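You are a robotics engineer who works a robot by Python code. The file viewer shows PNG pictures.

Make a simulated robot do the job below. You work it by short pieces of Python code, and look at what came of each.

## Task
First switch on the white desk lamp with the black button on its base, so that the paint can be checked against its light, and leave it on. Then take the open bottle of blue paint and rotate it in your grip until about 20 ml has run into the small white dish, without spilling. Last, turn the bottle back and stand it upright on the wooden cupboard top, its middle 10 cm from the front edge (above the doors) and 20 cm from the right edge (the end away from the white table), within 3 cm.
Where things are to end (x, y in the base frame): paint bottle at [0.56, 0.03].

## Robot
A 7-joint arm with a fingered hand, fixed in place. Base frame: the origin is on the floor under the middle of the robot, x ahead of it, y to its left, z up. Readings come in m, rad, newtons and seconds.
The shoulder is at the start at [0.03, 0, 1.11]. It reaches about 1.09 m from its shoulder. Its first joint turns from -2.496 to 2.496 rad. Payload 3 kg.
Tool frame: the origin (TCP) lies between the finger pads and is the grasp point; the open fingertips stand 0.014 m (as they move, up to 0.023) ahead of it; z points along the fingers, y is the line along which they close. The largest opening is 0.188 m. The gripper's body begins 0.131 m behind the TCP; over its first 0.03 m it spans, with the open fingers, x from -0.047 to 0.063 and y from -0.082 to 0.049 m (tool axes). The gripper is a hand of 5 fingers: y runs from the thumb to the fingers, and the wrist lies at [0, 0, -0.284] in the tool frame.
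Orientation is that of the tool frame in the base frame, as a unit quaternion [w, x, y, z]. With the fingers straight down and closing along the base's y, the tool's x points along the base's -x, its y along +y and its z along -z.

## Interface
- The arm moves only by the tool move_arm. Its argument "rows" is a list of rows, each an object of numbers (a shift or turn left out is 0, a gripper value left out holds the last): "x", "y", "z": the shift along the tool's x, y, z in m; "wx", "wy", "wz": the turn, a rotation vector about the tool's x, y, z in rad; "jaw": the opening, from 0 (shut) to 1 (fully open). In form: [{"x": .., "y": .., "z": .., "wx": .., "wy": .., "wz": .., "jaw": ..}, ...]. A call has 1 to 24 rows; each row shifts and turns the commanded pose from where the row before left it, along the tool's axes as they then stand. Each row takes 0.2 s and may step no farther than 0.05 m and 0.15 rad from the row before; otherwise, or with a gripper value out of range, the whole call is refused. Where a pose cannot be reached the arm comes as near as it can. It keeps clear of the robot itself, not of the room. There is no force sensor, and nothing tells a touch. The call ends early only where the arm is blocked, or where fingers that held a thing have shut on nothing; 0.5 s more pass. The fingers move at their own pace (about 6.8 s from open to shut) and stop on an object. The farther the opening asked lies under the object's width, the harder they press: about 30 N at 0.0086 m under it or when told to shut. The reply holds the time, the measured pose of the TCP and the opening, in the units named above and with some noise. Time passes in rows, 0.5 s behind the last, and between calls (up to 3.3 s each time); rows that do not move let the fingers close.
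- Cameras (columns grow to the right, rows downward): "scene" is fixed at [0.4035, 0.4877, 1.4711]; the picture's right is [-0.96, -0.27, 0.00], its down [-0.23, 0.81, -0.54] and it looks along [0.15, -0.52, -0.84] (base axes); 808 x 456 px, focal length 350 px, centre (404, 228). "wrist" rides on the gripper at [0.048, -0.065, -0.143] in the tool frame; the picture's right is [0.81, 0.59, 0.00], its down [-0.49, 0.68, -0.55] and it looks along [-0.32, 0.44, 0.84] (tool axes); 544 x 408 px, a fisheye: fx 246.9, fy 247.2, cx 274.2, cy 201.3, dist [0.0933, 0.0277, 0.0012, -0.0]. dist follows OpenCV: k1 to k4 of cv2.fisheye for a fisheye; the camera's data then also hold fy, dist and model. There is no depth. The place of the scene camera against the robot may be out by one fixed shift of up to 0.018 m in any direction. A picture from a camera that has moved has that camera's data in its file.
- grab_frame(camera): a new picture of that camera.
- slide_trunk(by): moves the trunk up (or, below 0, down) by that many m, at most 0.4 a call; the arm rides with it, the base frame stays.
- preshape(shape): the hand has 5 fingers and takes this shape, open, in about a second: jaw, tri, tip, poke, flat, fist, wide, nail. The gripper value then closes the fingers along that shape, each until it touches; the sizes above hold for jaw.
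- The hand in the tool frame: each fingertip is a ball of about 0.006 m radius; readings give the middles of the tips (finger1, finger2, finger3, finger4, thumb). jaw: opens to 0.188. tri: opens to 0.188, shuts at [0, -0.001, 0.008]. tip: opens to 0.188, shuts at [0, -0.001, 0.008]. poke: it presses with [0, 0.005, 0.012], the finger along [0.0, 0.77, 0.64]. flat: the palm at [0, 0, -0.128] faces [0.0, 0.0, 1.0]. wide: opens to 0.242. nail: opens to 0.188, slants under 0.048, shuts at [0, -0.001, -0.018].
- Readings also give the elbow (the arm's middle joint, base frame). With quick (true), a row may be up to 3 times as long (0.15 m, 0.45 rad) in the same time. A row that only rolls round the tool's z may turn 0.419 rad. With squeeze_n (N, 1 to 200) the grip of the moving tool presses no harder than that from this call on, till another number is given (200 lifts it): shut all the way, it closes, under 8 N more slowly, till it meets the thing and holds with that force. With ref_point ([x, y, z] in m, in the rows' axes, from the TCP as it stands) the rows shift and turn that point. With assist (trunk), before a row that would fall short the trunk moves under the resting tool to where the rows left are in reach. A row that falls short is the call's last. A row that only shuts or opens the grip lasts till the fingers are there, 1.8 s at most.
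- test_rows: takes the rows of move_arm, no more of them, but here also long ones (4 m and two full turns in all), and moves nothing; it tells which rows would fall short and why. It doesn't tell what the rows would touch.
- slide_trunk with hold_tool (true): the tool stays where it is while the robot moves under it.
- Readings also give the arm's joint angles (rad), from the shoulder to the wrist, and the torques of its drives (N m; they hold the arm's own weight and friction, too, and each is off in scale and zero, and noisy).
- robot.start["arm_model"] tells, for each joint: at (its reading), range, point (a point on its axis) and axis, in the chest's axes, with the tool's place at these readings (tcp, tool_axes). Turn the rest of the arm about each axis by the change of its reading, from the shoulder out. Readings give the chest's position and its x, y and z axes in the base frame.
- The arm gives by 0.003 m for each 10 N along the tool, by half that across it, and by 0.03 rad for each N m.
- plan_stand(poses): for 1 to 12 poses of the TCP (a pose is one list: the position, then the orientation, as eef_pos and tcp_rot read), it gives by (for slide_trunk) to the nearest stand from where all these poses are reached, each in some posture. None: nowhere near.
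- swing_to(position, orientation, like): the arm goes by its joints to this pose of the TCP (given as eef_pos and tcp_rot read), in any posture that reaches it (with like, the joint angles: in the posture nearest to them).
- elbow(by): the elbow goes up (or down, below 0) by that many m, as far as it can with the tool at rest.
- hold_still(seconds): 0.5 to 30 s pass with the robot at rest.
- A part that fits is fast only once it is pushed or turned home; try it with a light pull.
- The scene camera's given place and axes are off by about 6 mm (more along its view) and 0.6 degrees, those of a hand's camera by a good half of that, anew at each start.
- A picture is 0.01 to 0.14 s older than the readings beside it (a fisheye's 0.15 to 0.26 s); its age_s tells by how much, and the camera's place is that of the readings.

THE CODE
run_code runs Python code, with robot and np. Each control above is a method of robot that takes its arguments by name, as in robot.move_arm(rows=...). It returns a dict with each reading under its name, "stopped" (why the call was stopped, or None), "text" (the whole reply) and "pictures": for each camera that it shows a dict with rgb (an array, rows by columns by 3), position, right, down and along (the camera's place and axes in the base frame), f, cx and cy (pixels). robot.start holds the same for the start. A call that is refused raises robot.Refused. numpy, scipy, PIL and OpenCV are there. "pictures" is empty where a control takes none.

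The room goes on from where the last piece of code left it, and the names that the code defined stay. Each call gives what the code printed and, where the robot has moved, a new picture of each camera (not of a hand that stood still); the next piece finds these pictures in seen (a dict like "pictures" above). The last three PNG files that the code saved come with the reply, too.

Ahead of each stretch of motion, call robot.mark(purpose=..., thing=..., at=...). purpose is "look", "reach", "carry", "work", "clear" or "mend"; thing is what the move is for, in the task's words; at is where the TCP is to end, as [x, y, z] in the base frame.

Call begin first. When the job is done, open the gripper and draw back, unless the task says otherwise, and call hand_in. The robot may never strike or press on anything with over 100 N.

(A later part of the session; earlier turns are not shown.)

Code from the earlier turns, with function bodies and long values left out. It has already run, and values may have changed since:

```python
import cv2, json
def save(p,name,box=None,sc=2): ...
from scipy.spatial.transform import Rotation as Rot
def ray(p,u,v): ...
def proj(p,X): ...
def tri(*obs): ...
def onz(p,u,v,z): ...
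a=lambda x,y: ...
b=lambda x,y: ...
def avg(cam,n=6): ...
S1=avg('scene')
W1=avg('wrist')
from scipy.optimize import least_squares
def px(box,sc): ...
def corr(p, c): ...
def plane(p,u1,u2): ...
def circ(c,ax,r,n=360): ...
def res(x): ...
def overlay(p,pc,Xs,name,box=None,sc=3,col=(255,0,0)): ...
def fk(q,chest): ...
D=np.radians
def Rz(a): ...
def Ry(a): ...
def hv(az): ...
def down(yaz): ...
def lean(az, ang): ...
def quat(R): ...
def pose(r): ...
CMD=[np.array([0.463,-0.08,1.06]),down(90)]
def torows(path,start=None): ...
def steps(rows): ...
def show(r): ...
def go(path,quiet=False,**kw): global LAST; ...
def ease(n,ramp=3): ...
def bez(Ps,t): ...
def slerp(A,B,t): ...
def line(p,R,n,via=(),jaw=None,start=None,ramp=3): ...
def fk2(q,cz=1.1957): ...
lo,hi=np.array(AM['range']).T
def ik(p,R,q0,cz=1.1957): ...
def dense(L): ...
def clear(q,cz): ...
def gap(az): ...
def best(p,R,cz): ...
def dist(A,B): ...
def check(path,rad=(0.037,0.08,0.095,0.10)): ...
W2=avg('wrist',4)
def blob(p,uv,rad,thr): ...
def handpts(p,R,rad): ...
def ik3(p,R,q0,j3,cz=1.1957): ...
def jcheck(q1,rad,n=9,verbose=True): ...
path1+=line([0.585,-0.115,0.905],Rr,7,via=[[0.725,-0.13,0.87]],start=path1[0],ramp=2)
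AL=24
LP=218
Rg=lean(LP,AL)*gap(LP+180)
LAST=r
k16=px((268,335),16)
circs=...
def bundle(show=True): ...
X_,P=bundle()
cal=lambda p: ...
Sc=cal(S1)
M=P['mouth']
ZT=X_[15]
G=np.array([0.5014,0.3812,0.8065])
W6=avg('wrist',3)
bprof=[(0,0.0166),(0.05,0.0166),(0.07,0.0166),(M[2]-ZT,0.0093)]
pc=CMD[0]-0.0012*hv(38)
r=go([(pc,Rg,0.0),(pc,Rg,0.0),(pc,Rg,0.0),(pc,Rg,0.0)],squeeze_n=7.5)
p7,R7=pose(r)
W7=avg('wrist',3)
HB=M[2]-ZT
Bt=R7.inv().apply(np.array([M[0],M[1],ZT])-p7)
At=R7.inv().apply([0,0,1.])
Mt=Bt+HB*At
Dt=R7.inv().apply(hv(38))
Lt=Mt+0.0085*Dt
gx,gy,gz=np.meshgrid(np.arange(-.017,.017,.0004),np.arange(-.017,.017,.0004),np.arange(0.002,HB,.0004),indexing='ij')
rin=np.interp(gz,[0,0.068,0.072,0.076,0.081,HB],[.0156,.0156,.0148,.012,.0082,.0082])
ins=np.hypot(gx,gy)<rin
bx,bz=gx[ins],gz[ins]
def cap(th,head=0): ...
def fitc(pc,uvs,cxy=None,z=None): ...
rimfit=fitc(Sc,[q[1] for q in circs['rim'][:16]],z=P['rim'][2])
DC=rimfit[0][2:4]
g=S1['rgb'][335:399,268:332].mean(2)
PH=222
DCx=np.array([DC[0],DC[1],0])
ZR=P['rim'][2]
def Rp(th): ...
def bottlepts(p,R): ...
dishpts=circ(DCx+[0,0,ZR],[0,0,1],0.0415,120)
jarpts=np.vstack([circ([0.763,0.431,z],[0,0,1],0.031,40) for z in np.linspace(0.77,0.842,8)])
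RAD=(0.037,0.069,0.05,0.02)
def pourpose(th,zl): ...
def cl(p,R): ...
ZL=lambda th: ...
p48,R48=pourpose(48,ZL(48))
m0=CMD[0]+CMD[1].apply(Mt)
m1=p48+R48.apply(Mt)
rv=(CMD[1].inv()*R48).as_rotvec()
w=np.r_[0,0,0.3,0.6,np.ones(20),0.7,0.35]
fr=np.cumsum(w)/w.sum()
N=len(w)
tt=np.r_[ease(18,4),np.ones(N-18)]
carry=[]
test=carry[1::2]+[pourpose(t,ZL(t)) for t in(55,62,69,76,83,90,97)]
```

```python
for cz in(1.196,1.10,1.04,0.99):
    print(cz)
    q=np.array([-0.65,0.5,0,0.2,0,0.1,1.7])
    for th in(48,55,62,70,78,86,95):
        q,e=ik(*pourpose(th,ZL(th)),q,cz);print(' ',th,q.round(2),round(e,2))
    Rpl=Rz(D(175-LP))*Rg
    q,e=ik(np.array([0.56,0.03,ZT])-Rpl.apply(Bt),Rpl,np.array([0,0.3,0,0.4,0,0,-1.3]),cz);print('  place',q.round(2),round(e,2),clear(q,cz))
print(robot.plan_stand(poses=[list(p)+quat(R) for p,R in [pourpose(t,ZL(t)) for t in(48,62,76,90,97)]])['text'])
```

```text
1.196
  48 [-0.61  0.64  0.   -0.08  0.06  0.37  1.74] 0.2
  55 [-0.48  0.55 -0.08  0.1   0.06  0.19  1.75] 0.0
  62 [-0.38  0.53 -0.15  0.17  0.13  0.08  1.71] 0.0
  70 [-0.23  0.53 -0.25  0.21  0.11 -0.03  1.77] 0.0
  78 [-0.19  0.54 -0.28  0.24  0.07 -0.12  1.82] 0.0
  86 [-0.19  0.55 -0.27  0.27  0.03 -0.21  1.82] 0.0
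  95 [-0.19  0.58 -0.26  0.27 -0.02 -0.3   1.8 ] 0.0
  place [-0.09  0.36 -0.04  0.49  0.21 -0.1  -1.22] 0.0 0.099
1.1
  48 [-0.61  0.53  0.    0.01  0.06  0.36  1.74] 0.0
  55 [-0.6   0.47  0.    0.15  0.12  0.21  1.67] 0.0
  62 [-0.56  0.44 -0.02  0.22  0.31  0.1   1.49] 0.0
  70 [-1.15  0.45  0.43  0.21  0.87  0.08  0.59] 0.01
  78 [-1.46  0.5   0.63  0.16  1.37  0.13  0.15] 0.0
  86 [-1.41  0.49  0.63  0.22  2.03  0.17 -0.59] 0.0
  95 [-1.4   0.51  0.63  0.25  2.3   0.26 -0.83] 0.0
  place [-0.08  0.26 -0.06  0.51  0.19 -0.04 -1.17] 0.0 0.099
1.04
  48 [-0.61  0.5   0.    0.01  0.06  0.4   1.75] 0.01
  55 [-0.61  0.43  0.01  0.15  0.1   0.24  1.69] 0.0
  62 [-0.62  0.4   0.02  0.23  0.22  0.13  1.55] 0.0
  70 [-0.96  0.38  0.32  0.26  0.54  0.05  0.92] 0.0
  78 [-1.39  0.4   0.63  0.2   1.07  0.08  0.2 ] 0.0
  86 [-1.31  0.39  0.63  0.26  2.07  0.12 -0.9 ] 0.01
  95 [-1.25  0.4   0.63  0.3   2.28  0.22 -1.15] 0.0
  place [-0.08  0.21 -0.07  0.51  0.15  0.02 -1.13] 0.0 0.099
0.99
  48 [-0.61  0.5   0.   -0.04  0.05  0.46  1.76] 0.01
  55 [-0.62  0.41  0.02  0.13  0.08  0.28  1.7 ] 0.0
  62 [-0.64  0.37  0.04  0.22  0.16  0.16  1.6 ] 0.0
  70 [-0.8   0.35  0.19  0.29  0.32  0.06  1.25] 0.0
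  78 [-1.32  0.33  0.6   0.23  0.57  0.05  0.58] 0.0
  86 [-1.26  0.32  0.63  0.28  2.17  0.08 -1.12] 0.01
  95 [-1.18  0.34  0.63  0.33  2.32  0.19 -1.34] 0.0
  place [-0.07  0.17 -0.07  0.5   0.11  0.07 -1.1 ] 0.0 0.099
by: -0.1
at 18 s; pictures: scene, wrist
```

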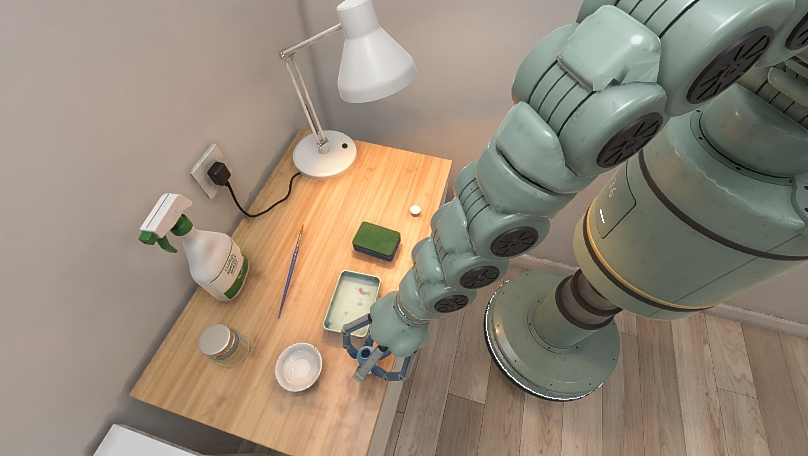

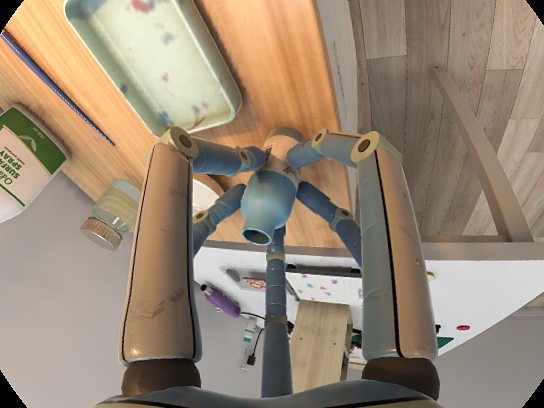

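```python
SHL=np.array([0.0297,-0.001]);azs=lambda p:np.degrees(np.arctan2(p[1]-SHL[1],p[0]-SHL[0]))
PH=180+azs(DCx);print(PH)
def ikr(p,R,q0,cz=1.1957):
    q=np.array(q0,float)
    for it in range(25):
        def f(q):
            a_,b_,_=fk2(q,cz);return np.r_[a_-p,(b_*R.inv()).as_rotvec()*0.3]
        e=f(q)
        if np.linalg.norm(e)<2e-5:break
        J=np.array([(f(q+1e-5*np.eye(7)[i])-e)/1e-5 for i in range(7)]).T
        q=np.clip(q-J.T@np.linalg.solve(J@J.T+1e-5*np.eye(6),e),lo,hi)
    return q,np.linalg.norm(e)
q=np.array([0.283,0.51,0.054,0.26,-1.424,-0.136,-1.025])
for w_ in path1:q,e=ikr(w_[0],w_[1],q,1.194)
print('model',q.round(2),'real [0.297,0.304,0.293,0.522,-0.623,-0.136,-2.053]')
def inplane(p,pitch,roll):  # hand leaning toward the shoulder, rolled about its own axis from the grasp
    L_=180+azs(p);return lean(L_,pitch)*gap(L_+180)*Rz(D(roll))
def Rp(th):return lean(PH,th-AL)*gap(PH+180)*Rz(np.pi)
TH0=54;pe,Re=pourpose(TH0,ZL(TH0))
w=np.r_[0,0,0.3,0.6,np.ones(20),0.7,0.35];fr=np.cumsum(w)/w.sum();N=len(w);tt=np.r_[ease(22,4),np.ones(N-22)]
p0=CMD[0].copy();carry=[];q=np.array(LAST['joint angles'])
for i in range(N):
    p=bez([p0,p0*0.8+pe*0.2,pe,pe],tt[i]);p[2]=np.interp(i,[0,1,2,3,4,5,7,13,N-1],[p0[2]+.005,p0[2]+.015,p0[2]+.026,p0[2]+.034,p0[2]+.039,p0[2]+.042,p0[2]+.045,p0[2]+.045,pe[2]])
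    if i<2:p[:2]=p0[:2]
    R=inplane(p,AL+(TH0-2*AL)*fr[i]**2,180*fr[i])
    if i==0:R=slerp(CMD[1],R,0.3)
    carry.append((p,R));q,e=ikr(p,R,q,1.1966)
    print(i,(p+R.apply(Mt)-DCx).round(3),round(np.degrees(np.arccos(R.apply(At)[2])),1),cl(p,R),q.round(2))
tl_=[pourpose(t,ZL(t)) for t in(60,65,70,75,80,85,90,95,100)]
for p,R in tl_:
    q,e=ikr(p,R,q,1.1966);print(round(np.degrees(np.arccos(R.apply(At)[2])),1),cl(p,R),q.round(2))
print(steps(torows(carry)))
print(robot.test_rows(rows=torows(carry[1::2]+tl_))['text'])
```

```text
215.75873368515914
model [ 0.23  0.3   0.43  0.51 -0.49 -0.1  -2.37] real [0.297,0.304,0.293,0.522,-0.623,-0.136,-2.053]
0 [-0.119 -0.045  0.857] 0.2 [0.07  0.004 0.068 0.203] [-0.69  0.39  0.    0.39  0.24 -0.01 -1.48]
1 [-0.119 -0.045  0.867] 0.2 [0.07  0.014 0.073 0.204] [-0.69  0.38  0.01  0.4   0.22 -0.01 -1.49]
2 [-0.11  -0.041  0.878] 1.2 [0.06  0.025 0.071 0.196] [-0.65  0.38 -0.03  0.38  0.27  0.01 -1.45]
3 [-0.101 -0.039  0.886] 3.2 [0.052 0.033 0.07  0.19 ] [-0.61  0.38 -0.07  0.37  0.32  0.03 -1.37]
4 [-0.09  -0.037  0.891] 6.5 [0.044 0.037 0.068 0.184] [-0.53  0.38 -0.13  0.36  0.39  0.05 -1.23]
5 [-0.079 -0.035  0.893] 9.8 [0.035 0.039 0.065 0.177] [-0.44  0.39 -0.21  0.33  0.4   0.07 -1.02]
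6 [-0.068 -0.033  0.894] 13.1 [0.026 0.04  0.062 0.168] [-0.37  0.4  -0.26  0.31  0.34  0.09 -0.77]
7 [-0.057 -0.031  0.895] 16.3 [0.02  0.041 0.059 0.156] [-0.36  0.41 -0.25  0.29  0.24  0.1  -0.55]
8 [-0.045 -0.028  0.894] 19.6 [0.017 0.041 0.053 0.142] [-0.37  0.42 -0.23  0.27  0.16  0.12 -0.36]
9 [-0.034 -0.025  0.893] 22.7 [0.017 0.041 0.049 0.129] [-0.4   0.43 -0.2   0.25  0.1   0.13 -0.19]
10 [-0.024 -0.022  0.892] 25.8 [0.018 0.041 0.048 0.116] [-0.43  0.45 -0.17  0.23  0.05  0.15 -0.04]
11 [-0.014 -0.019  0.891] 28.8 [0.022 0.042 0.049 0.105] [-0.47  0.46 -0.13  0.21  0.02  0.16  0.1 ]
12 [-0.005 -0.016  0.89 ] 31.7 [0.024 0.042 0.052 0.095] [-0.51  0.47 -0.1   0.19  0.    0.18  0.23]
13 [ 0.003 -0.013  0.888] 34.4 [0.022 0.042 0.055 0.085] [-0.55  0.49 -0.06  0.16 -0.01  0.19  0.35]
14 [ 0.01  -0.01   0.885] 37.1 [0.016 0.04  0.052 0.076] [-0.59  0.5  -0.03  0.14 -0.01  0.21  0.47]
15 [ 0.016 -0.007  0.881] 39.7 [0.014 0.039 0.047 0.069] [-0.63  0.52  0.    0.12  0.    0.22  0.58]
16 [ 0.021 -0.005  0.877] 42.1 [0.017 0.037 0.044 0.062] [-0.68  0.53  0.04  0.09  0.02  0.24  0.7 ]
17 [ 0.024 -0.002  0.874] 44.3 [0.022 0.035 0.04  0.056] [-0.72  0.55  0.06  0.07  0.04  0.25  0.82]
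18 [ 0.025 -0.     0.87 ] 46.3 [0.025 0.034 0.036 0.052] [-0.75  0.56  0.09  0.05  0.06  0.26  0.94]
19 [0.024 0.001 0.867] 48.2 [0.026 0.032 0.033 0.049] [-0.79  0.57  0.12  0.05  0.08  0.26  1.07]
20 [0.022 0.002 0.863] 49.8 [0.026 0.03  0.031 0.046] [-0.83  0.57  0.14  0.04  0.1   0.26  1.19]
21 [0.019 0.004 0.86 ] 51.3 [0.025 0.028 0.028 0.043] [-0.86  0.58  0.16  0.04  0.12  0.25  1.31]
22 [0.017 0.005 0.857] 52.5 [0.023 0.027 0.026 0.041] [-0.89  0.58  0.19  0.04  0.14  0.25  1.43]
23 [0.015 0.007 0.854] 53.4 [0.022 0.025 0.024 0.039] [-0.92  0.58  0.21  0.04  0.17  0.24  1.55]
24 [0.014 0.009 0.851] 53.9 [0.02  0.022 0.022 0.037] [-0.94  0.58  0.22  0.04  0.18  0.24  1.64]
25 [0.013 0.009 0.849] 54.1 [0.019 0.02  0.02  0.036] [-0.95  0.59  0.22  0.04  0.19  0.24  1.68]
60.1 [0.02  0.023 0.018 0.035] [-0.93  0.54  0.21  0.14  0.26  0.12  1.55]
65.1 [0.02  0.025 0.017 0.034] [-0.71  0.52  0.06  0.2   0.43  0.02  1.42]
70.1 [0.021 0.028 0.016 0.034] [-0.37  0.52 -0.18  0.22  0.61 -0.05  1.37]
75.1 [0.022 0.033 0.016 0.033] [-0.2   0.54 -0.31  0.23  0.58 -0.1   1.42]
80.1 [0.023 0.038 0.016 0.033] [-0.09  0.56 -0.38  0.22  0.54 -0.14  1.45]
85.1 [0.026 0.046 0.017 0.033] [-0.01  0.58 -0.42  0.22  0.48 -0.19  1.47]
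90.1 [0.029 0.053 0.016 0.033] [ 0.05  0.61 -0.44  0.22  0.4  -0.23  1.47]
95.1 [0.032 0.056 0.015 0.033] [ 0.09  0.63 -0.45  0.22  0.3  -0.27  1.47]
100.1 [0.035 0.06  0.013 0.034] [ 0.08  0.65 -0.42  0.22  0.2  -0.31  1.51]
(26, np.float64(0.0152), np.float64(0.1471))
every row is in reach
fingertips at the last pose, as now bent (base frame): [[0.67, 0.46, 0.864], [0.677, 0.441, 0.849], [0.669, 0.443, 0.828], [0.655, 0.464, 0.827], [0.655, 0.472, 0.85]]
at 18 s; pictures: scene, wrist
```

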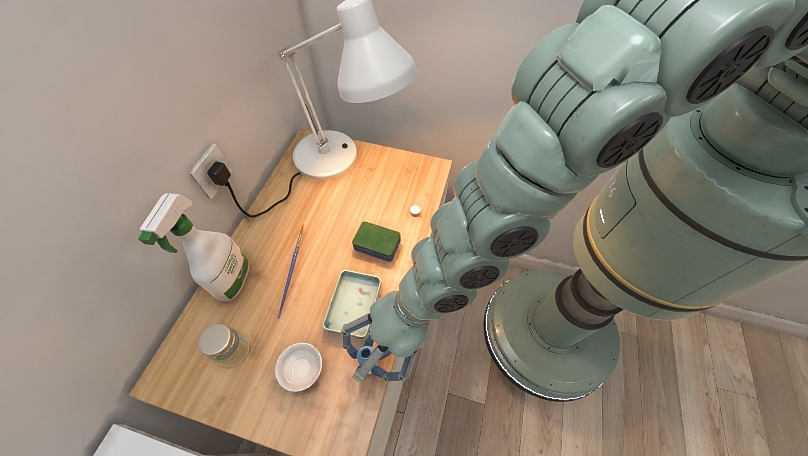

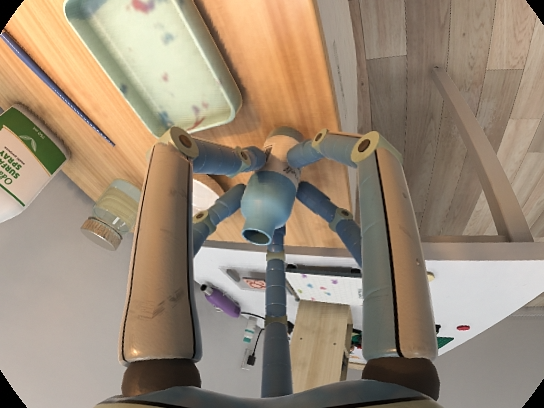

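```python
robot.mark(purpose='carry',thing='bottle of blue paint',at=pe.round(3).tolist())
r=go(carry[:7])
def bover(W,r,name,box=(180,100,370,310),sc=5):
    p,R=pose(r);overlay(W,cal(W),p+R.apply(np.vstack([circ(Bt+h*At,At,r_,70) for h,r_ in bprof])),name,box,sc)
W8=avg('wrist',3);bover(W8,r,'a.png')
```

```text
time: 20.2
eef_pos: [0.5459, 0.3991, 0.8584]
tcp_rot: [0.151, 0.102, 0.973, 0.143]
grip_width: 0.0295
shape: jaw
fingertips: [[0.0193, -0.0067, 0.0087], [0.011, 0.0157, 0.007], [-0.0119, 0.0161, 0.0088], [-0.0211, -0.0069, 0.007], [0.0, -0.0198, 0.0068]]
joint angles: [-0.401, 0.398, -0.232, 0.311, 0.309, 0.089, -0.771]
joint torques: [-0.45, -15.83, 0.99, -3.2, -0.13, -0.53, 0.14]
elbow: [0.344, 0.2464, 1.3099]
joints allow a turn about the tool's z of: [3.665, -2.618]
trunk travel left (down, up): [-0.219, 0.271]
chest position: [-0.0003, -0.0011, 1.1966]
chest axes: [[1.0, 0.0, 0.0], [0.0, 1.0, 0.0], [0.0, 0.0, 1.0]]
err [ 0.0003 -0.0011  0.0011] [-0.29  0.01  0.09]
at 20 s; pictures: scene, wrist, a.png
```

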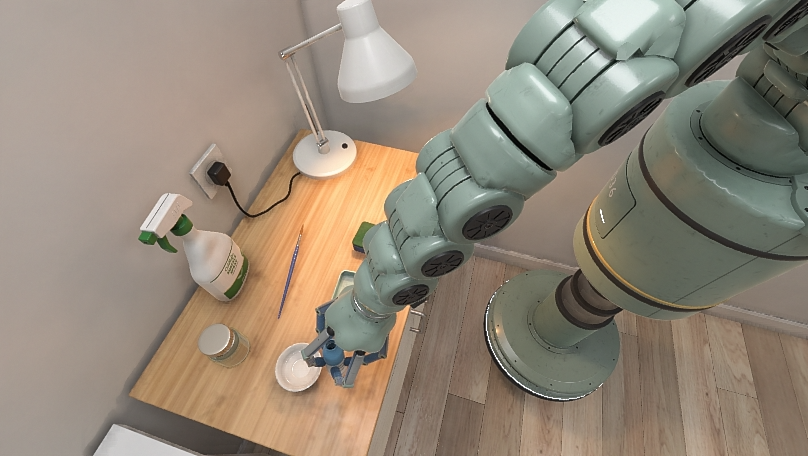

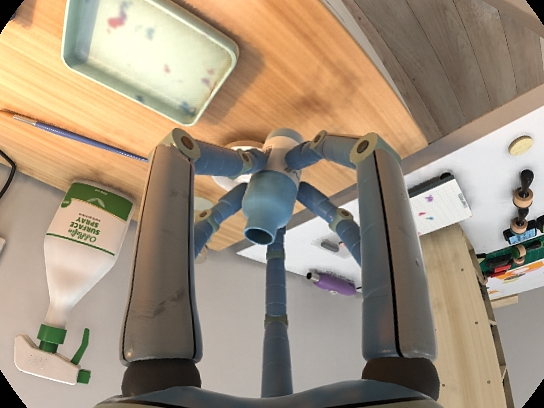

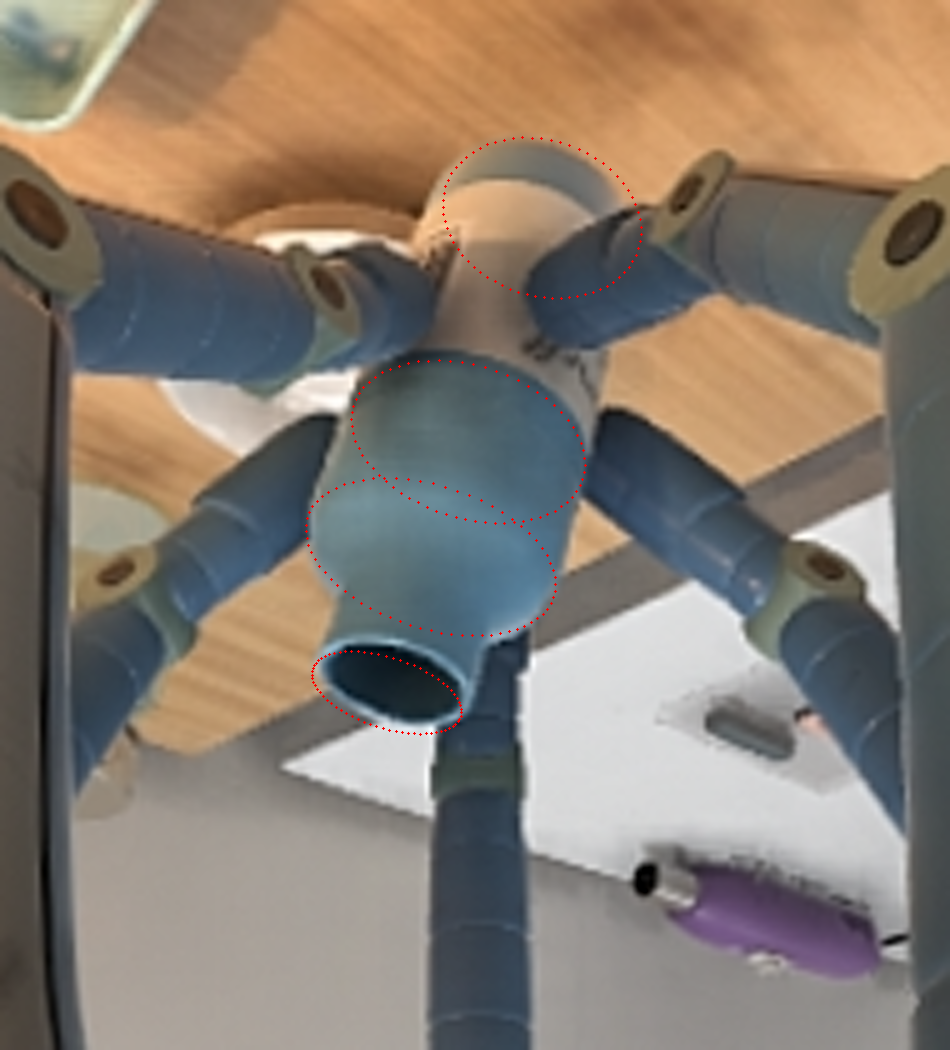

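```python
r=go(carry[7:])
W9=avg('wrist',4);S9=avg('scene',3);bover(W9,r,'a.png');save(S9,'b.png',(250,320,370,420),8);r9=r
```

```text
time: 24.5
eef_pos: [0.6622, 0.4538, 0.8309]
tcp_rot: [-0.116, 0.954, 0.15, 0.231]
grip_width: 0.0293
shape: jaw
fingertips: [[0.0193, -0.0067, 0.0087], [0.011, 0.0157, 0.007], [-0.0119, 0.0162, 0.0069], [-0.021, -0.0072, 0.0077], [0.0, -0.0198, 0.0068]]
joint angles: [-0.942, 0.588, 0.218, 0.038, 0.19, 0.241, 1.684]
joint torques: [-0.23, -17.04, 1.08, -4.06, -0.07, -0.86, 0.07]
elbow: [0.3706, 0.274, 1.1893]
joints allow a turn about the tool's z of: [1.222, -5.061]
trunk travel left (down, up): [-0.219, 0.271]
chest position: [-0.0004, -0.001, 1.1966]
chest axes: [[1.0, 0.0, 0.0001], [0.0, 1.0, -0.0001], [-0.0001, 0.0001, 1.0]]
err [0.0001 0.0006 0.0009] [-0.13 -0.05  0.15]
at 25 s; pictures: scene, wrist, a.png, b.png
```

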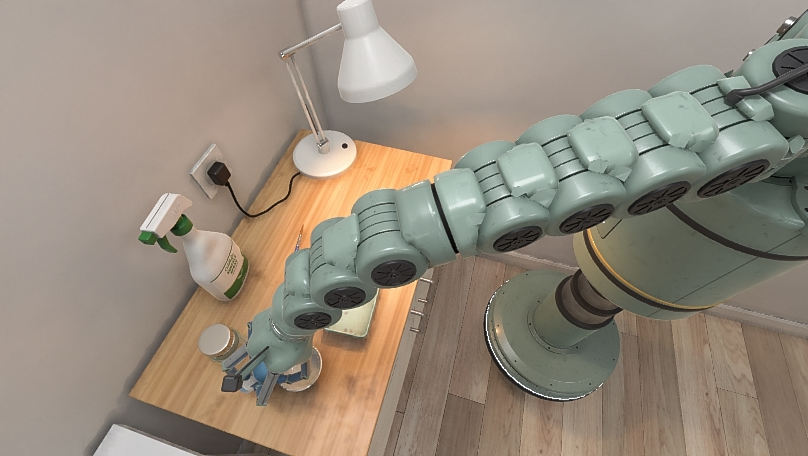

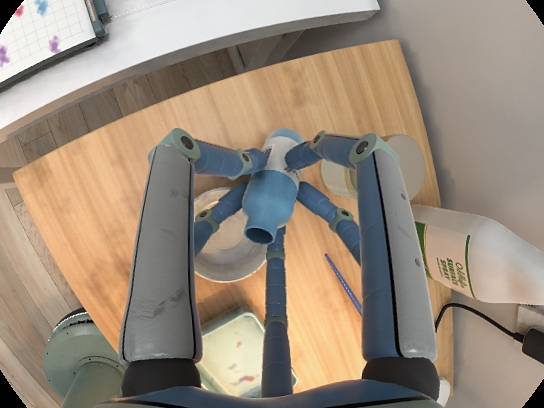

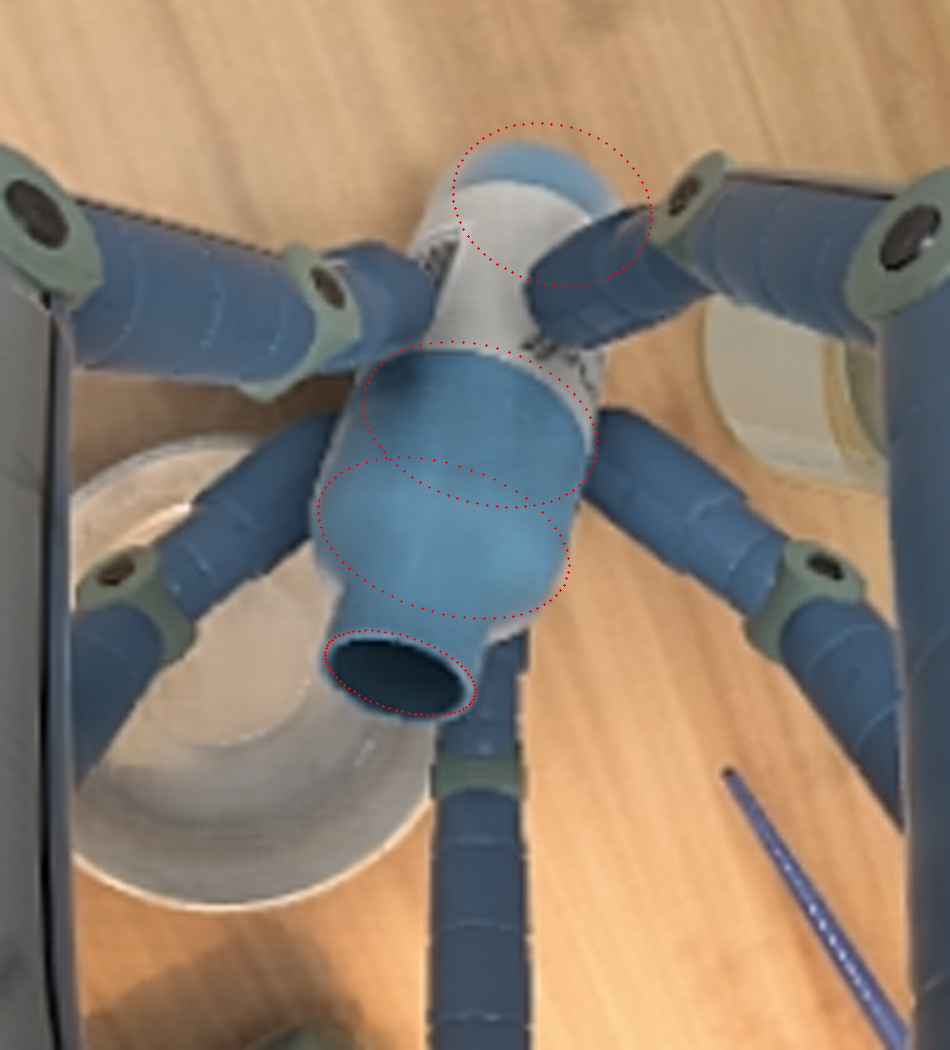

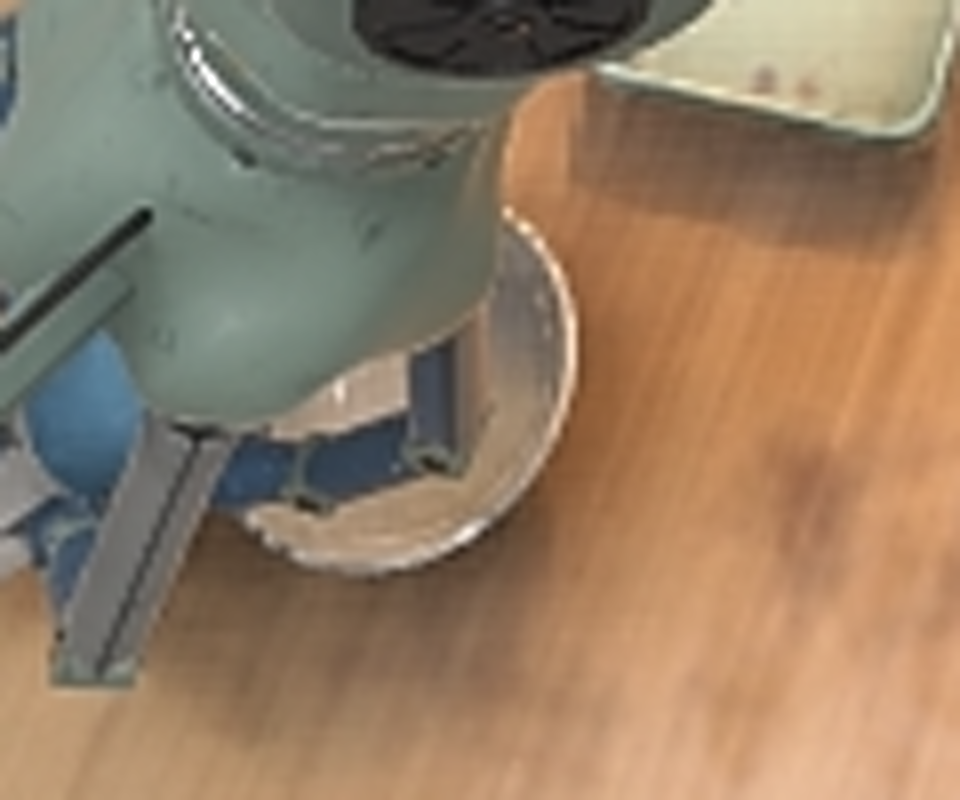

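```python
from scipy.ndimage import map_coordinates
def snap(img,uv,nrm,sign,rng=3):
    ts=np.arange(-rng,rng+.01,.1);v=map_coordinates(img,[uv[1]+ts*nrm[1],uv[0]+ts*nrm[0]],order=3,prefilter=False)
    g=np.gradient(v)*sign;i=np.argmax(g);return uv+ts[i]*nrm,g[i]*10,abs(ts[i])<rng-.2
CAM=dict(W9,position=np.zeros(3),right=np.array([1.,0,0]),down=np.array([0,1.,0]),along=np.array([0,0,1.]))
def tocam(pc,X,vec=False):
    Mx=np.array([pc['right'],pc['down'],pc['along']]);return (np.array(X)-(0 if vec else pc['position']))@Mx.T
W6c=cal(W6);B6=tocam(W6c,[M[0],M[1],ZT]);A6=tocam(W6c,[0,0,1.],True)
def ring(B,A,h,r,angs):
    c=B+h*A;u=-c+A*(c@A);u/=np.linalg.norm(u);v=np.cross(A,u);t=D(np.array(angs,float))
    return c+r*(np.outer(np.cos(t),u)+np.outer(np.sin(t),v))
def bedges(W,B,A):
    rgb=np.asarray(W['rgb'],float);ch=(rgb[...,0]-rgb[...,2])/(rgb.sum(2)+1)*300;gr=rgb.mean(2);E=[]
    for key,h,r_,angs,img,sg in[('lo',0.0135,.0166,range(-50,41,8),rgb[...,0],1),('up',0.05,.0166,range(-25,51,8),ch,-1),('m',HB,.0080,range(0,360,15),gr,1)]:
        X=ring(B,A,h,r_,list(angs));X2=ring(B,A,h+(0.001 if key!='m' else 0),r_+(0.001 if key=='m' else 0),list(angs))
        for u,u2 in zip(proj(CAM,X),proj(CAM,X2)):
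            n=(u2-u)/np.linalg.norm(u2-u);e,g,ok=snap(img,u,n,sg,4)
            if ok:E.append((key,e))
    return E
def bres(E,B,A,geo):
    out=[]
    cur={k:proj(CAM,ring(B,A,*geo[k],np.arange(-180,180,.5) if k=='m' else np.arange(-85,85,.25))) for k in geo}
    for k,e in E:
        c=cur[k];i=min(np.argmin(np.linalg.norm(c-e,axis=1)),len(c)-2);t=c[i+1]-c[i];t/=np.linalg.norm(t);d=e-c[i];out.append(t[0]*d[1]-t[1]*d[0])
    return np.array(out)
E6=bedges(W6,B6,A6)
mk=lambda x:{'lo':(x[0],.0166),'up':(x[1],.0166),'m':(HB,x[2])}
o=least_squares(lambda x:bres(E6,B6+[x[3],x[4],0],A6,mk(x)),[.0135,.05,.008,0,0],x_scale=.001,diff_step=None,loss='soft_l1',f_scale=.3);print(o.x,o.fun.std());GEO=mk(o.x)
def bpose(W,B,A):
    for it in range(2):
        E=bedges(W,B,A);G0=B+0.044*A;u=np.cross(A,[0,0,1.]);u/=np.linalg.norm(u);v=np.cross(A,u)
        def un(x):
            A2=Rot.from_rotvec(x[3]*u+x[4]*v).apply(A);return G0+x[:3]-0.044*A2,A2
        o=least_squares(lambda x:np.r_[bres(E,*un(x),GEO),(G0[2]+x[2]-(B6+0.044*A6)[2]-0.0005)/0.001],np.zeros(5),x_scale=[.001]*3+[.01]*2,loss='soft_l1',f_scale=.3);B,A=un(o.x)
    return B,A,o.fun.std()
Mc=np.array([W6c['right'],W6c['down'],W6c['along']])
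for n,W in[('6',W6),('7',W7),('8',W8),('9',W9)]:
    B,A,sd=bpose(W,B6,A6);Aw=A@Mc;print(n,'tilt along 38',np.degrees(Aw@hv(38)).round(2),'side',np.degrees(Aw@hv(128)).round(2),((B+.044*A-B6-.044*A6)@Mc).round(4),round(sd,2))
save(W9,'a.png',(185,175,290,290),9)
```

```text
[ 0.01092748  0.04995268  0.00818716  0.00050772 -0.00020575] 0.2664543662180323
6 tilt along 38 0.18 side 0.23 [-0.0003  0.0002 -0.0005] 0.24
7 tilt along 38 -0.01 side 0.2 [0.0008 0.0004 0.0001] 0.3
8 tilt along 38 -3.01 side 0.43 [0.0002 0.     0.0008] 0.57
9 tilt along 38 -4.1 side 0.04 [ 0.0001 -0.0001  0.0009] 0.45
at 25 s; pictures: a.png
```

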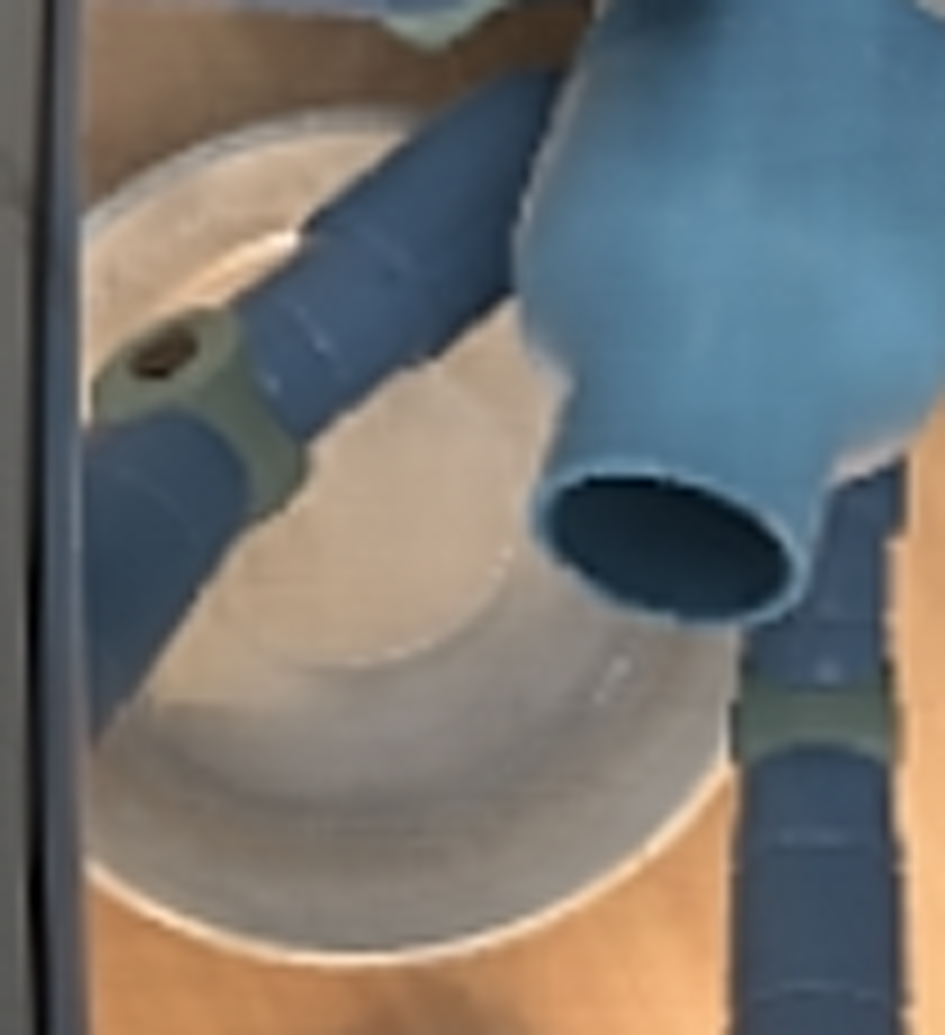

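```python
At0,Bt0=At.copy(),Bt.copy();Gt0=Bt0+0.044*At0;Dt0=Dt.copy()
def setbottle(dang):
    global At,Bt,Mt,Dt,Lt,ALe
    Q=Rot.from_rotvec(np.cross(At0,Dt0)*D(dang));At=Q.apply(At0);Dt=Q.apply(Dt0);Bt=Gt0-0.044*At;Mt=Bt+HB*At;Lt=Mt+0.0085*Dt;ALe=AL+dang
setbottle(-3.6)
def ppose(th,ph):
    R=lean(ph,th-ALe)*gap(ph+180)*Rz(np.pi);return DCx-0.010*hv(ph)+[0,0,ZL(th)-0.002]-R.apply(Lt),R
for dph in(-6,-4,-3,-2,-1,0,2):
    q=np.array(LAST['joint angles']);Q=[]
    for th in np.arange(52,96,2.):
        q,e=ikr(*ppose(th,PH+dph*min(1,(th-50)/12)),q,1.1966);Q.append(q)
    Q=np.array(Q);print(dph,Q[::2,2].round(2),Q[:,1].max().round(2))
print(ppose(50.4,PH)[0],CMD[0],[cl(*ppose(t,PH-3)) for t in(60,70,80,90)])
```

```text
-6 [0.23 0.24 0.25 0.21 0.13 0.09 0.07 0.06 0.05 0.04 0.04] 0.58
-4 [ 0.23  0.23  0.21  0.11  0.   -0.05 -0.07 -0.08 -0.09 -0.1  -0.1 ] 0.58
-3 [ 0.23  0.22  0.19  0.06 -0.06 -0.11 -0.14 -0.16 -0.17 -0.17 -0.18] 0.59
-2 [ 0.23  0.22  0.16  0.   -0.11 -0.17 -0.21 -0.23 -0.24 -0.25 -0.25] 0.6
-1 [ 0.22  0.21  0.14 -0.04 -0.16 -0.23 -0.27 -0.29 -0.31 -0.31 -0.31] 0.61
0 [ 0.22  0.21  0.12 -0.08 -0.21 -0.28 -0.32 -0.35 -0.37 -0.37 -0.37] 0.62
2 [ 0.22  0.19  0.07 -0.15 -0.27 -0.35 -0.4  -0.43 -0.45 -0.46 -0.45] 0.65
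[0.66015233 0.4518437  0.82843919] [0.66205146 0.45320645 0.83004378] [array([0.018, 0.021, 0.015, 0.031]), array([0.018, 0.026, 0.013, 0.029]), array([0.021, 0.036, 0.013, 0.028]), array([0.027, 0.051, 0.01 , 0.028])]
at 25 s; pictures: none, as the robot has not moved
```

```python
TH=50.4;LOG=[]
php=lambda th:PH-4*np.clip((th-50)/12,0,1)
def tilt(to,n,first=False):
    global TH
    off=CMD[0]-ppose(TH,php(TH))[0];path=[]
    for t in ease(n,2):
        th=TH+(to-TH)*t;p,R=ppose(th,php(th));path.append((p+off*(1-t),R))
    r=go(path,quiet=True);TH=to;return r
def look(r):
    W=avg('wrist',4);p,R=pose(r);B,A,sd=bpose(W,B6,A6);Aw=A@Mc
    print('t',r['time'],'cmd',TH,'tilt',np.degrees(np.arccos(R.apply(At)[2])).round(2),'in hand',np.degrees(Aw@hv(38)).round(2),round(sd,2),'lip',(p+R.apply(Lt)-DCx).round(4),r['joint angles'],r['grip_width'])
    LOG.append((r,W));box=(170,150,320,310)
    ims=[r['pictures']['wrist']['rgb'],W['rgb']]
    save(np.hstack([np.asarray(i)[box[1]:box[3],box[0]:box[2]] for i in ims]),'a.png',None,5);return W
robot.mark(purpose='work',thing='pour blue paint into the small white dish',at=ppose(82,php(82))[0].round(3).tolist())
r=tilt(63,7);W=look(r)
```

```text
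t 26.5 cmd 63 tilt 62.84 in hand -4.27 0.69 lip [0.0096 0.0045 0.832 ] [-0.876, 0.522, 0.168, 0.204, 0.267, 0.007, 1.606] 0.0293
Traceback (most recent call last):
  File "code33", line 17, in <module>
    r=tilt(63,7);W=look(r)
                   ~~~~^^^
  File "code33", line 14, in look
    ims=[r['pictures']['wrist']['rgb'],W['rgb']]
         ~~~~~~~~~~~~~^^^^^^^^^
KeyError: 'wrist'
at 27 s; pictures: scene, wrist
```

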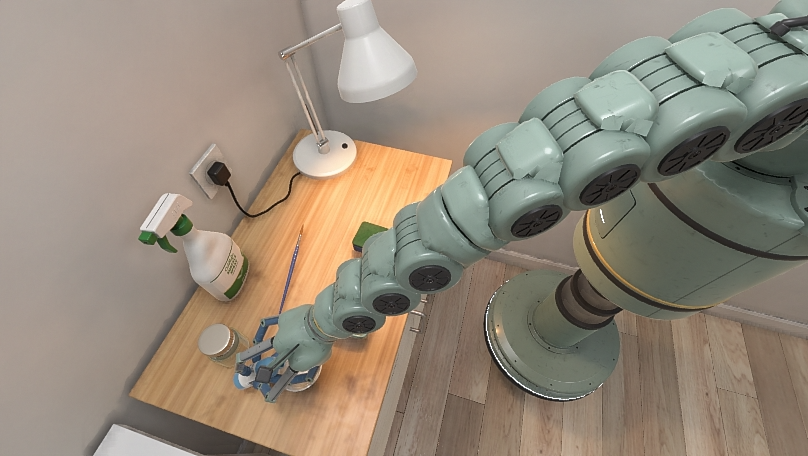

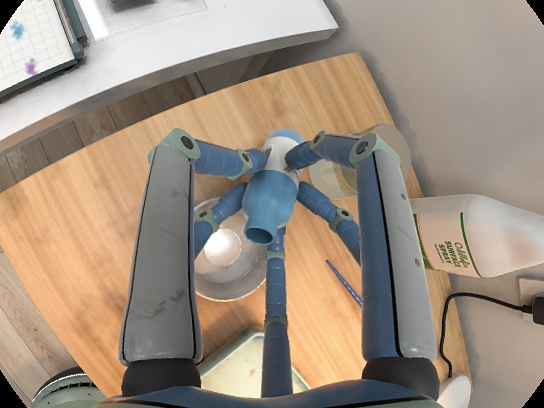

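```python
def look(r):
    W=avg('wrist',4);p,R=pose(r);B,A,sd=bpose(W,B6,A6);Aw=A@Mc
    print('t',r['time'],'cmd',TH,'tilt',np.degrees(np.arccos(R.apply(At)[2])).round(2),'in hand',np.degrees(Aw@hv(38)).round(2),round(sd,2),'lip',(p+R.apply(Lt)-DCx).round(4),r['joint angles'],r['grip_width'])
    LOG.append((r,W));save(W,'a.png',(180,190,300,325),8);return W
W10=LOG[-1][1];save(W10,'b.png',(180,190,300,325),8)
r=tilt(69,5);W=look(r)
```

```text
t 31.3 cmd 69 tilt 69.02 in hand -4.39 0.48 lip [0.0095 0.0047 0.8281] [-0.651, 0.515, 0.003, 0.253, 0.251, -0.089, 1.705] 0.0293
at 31 s; pictures: scene, wrist, b.png, a.png
```

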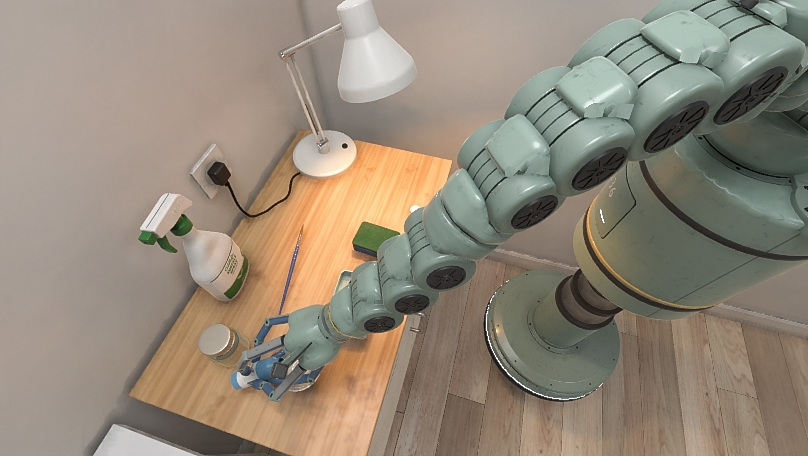

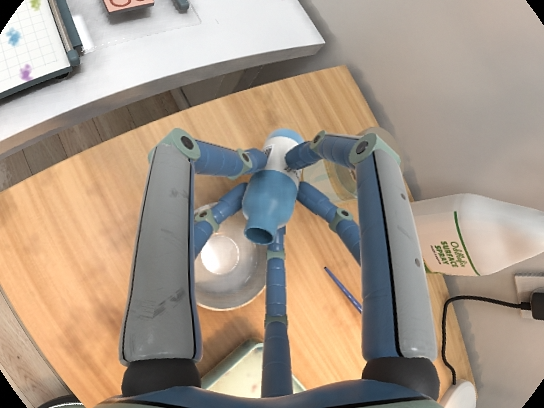

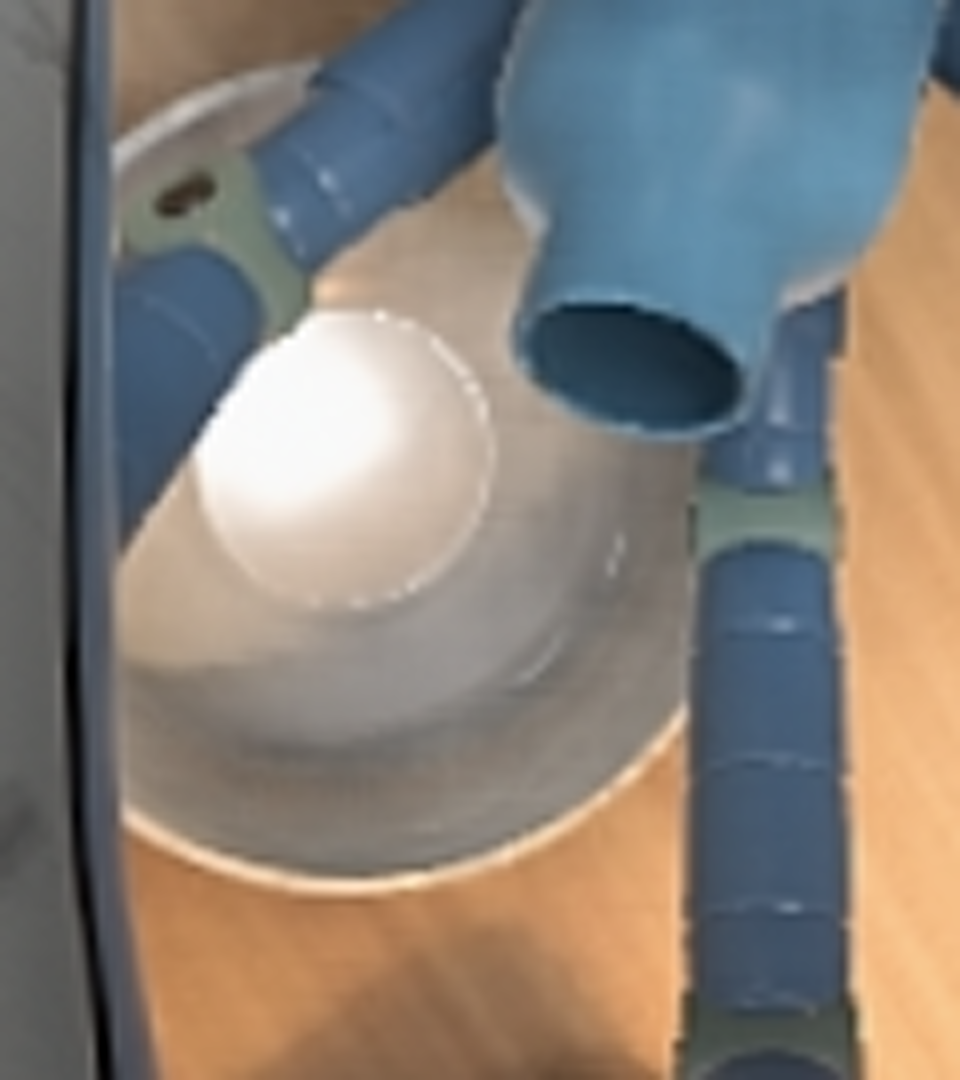

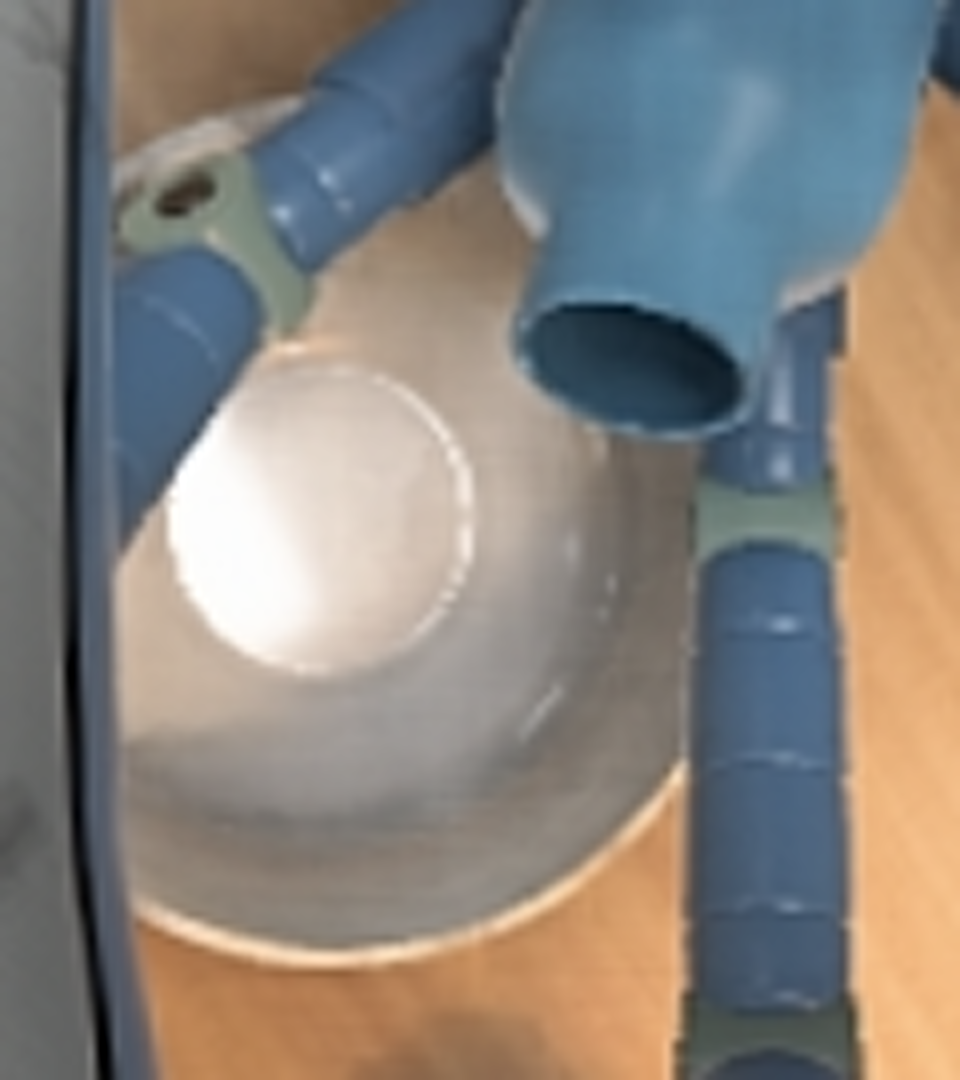

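```python
W11=W
def blue(W):
    c=np.asarray(W['rgb'],float);return (c[...,2]-c[...,0])/(c.sum(2)+30)
msk=np.zeros((408,544),np.uint8);msk[215:310,197:266]=1
msk&=1-cv2.dilate((blue(W11)>0.02).astype(np.uint8),np.ones((5,5),np.uint8));print(msk.sum())
def nblue(W):return int(((blue(W)>0.06)&(msk>0)).sum())
while TH<84:
    r=tilt(TH+2.5,3);W=robot.grab_frame(camera='wrist')['pictures']['wrist'];n=nblue(W);print(r['time'],TH,n)
    if n>6 or r['stopped']:break
    LOG.append((r,W))
W=look(r)
```

```text
5109
35.6 71.5 0
36.6 74.0 0
37.5 76.5 0
38.4 79.0 0
39.4 81.5 77
t 39.4 cmd 81.5 tilt 81.66 in hand -4.31 0.87 lip [0.0095 0.0036 0.8216] [-0.583, 0.538, -0.059, 0.291, 0.206, -0.236, 1.789] 0.0293
at 39 s; pictures: scene, wrist, a.png
```

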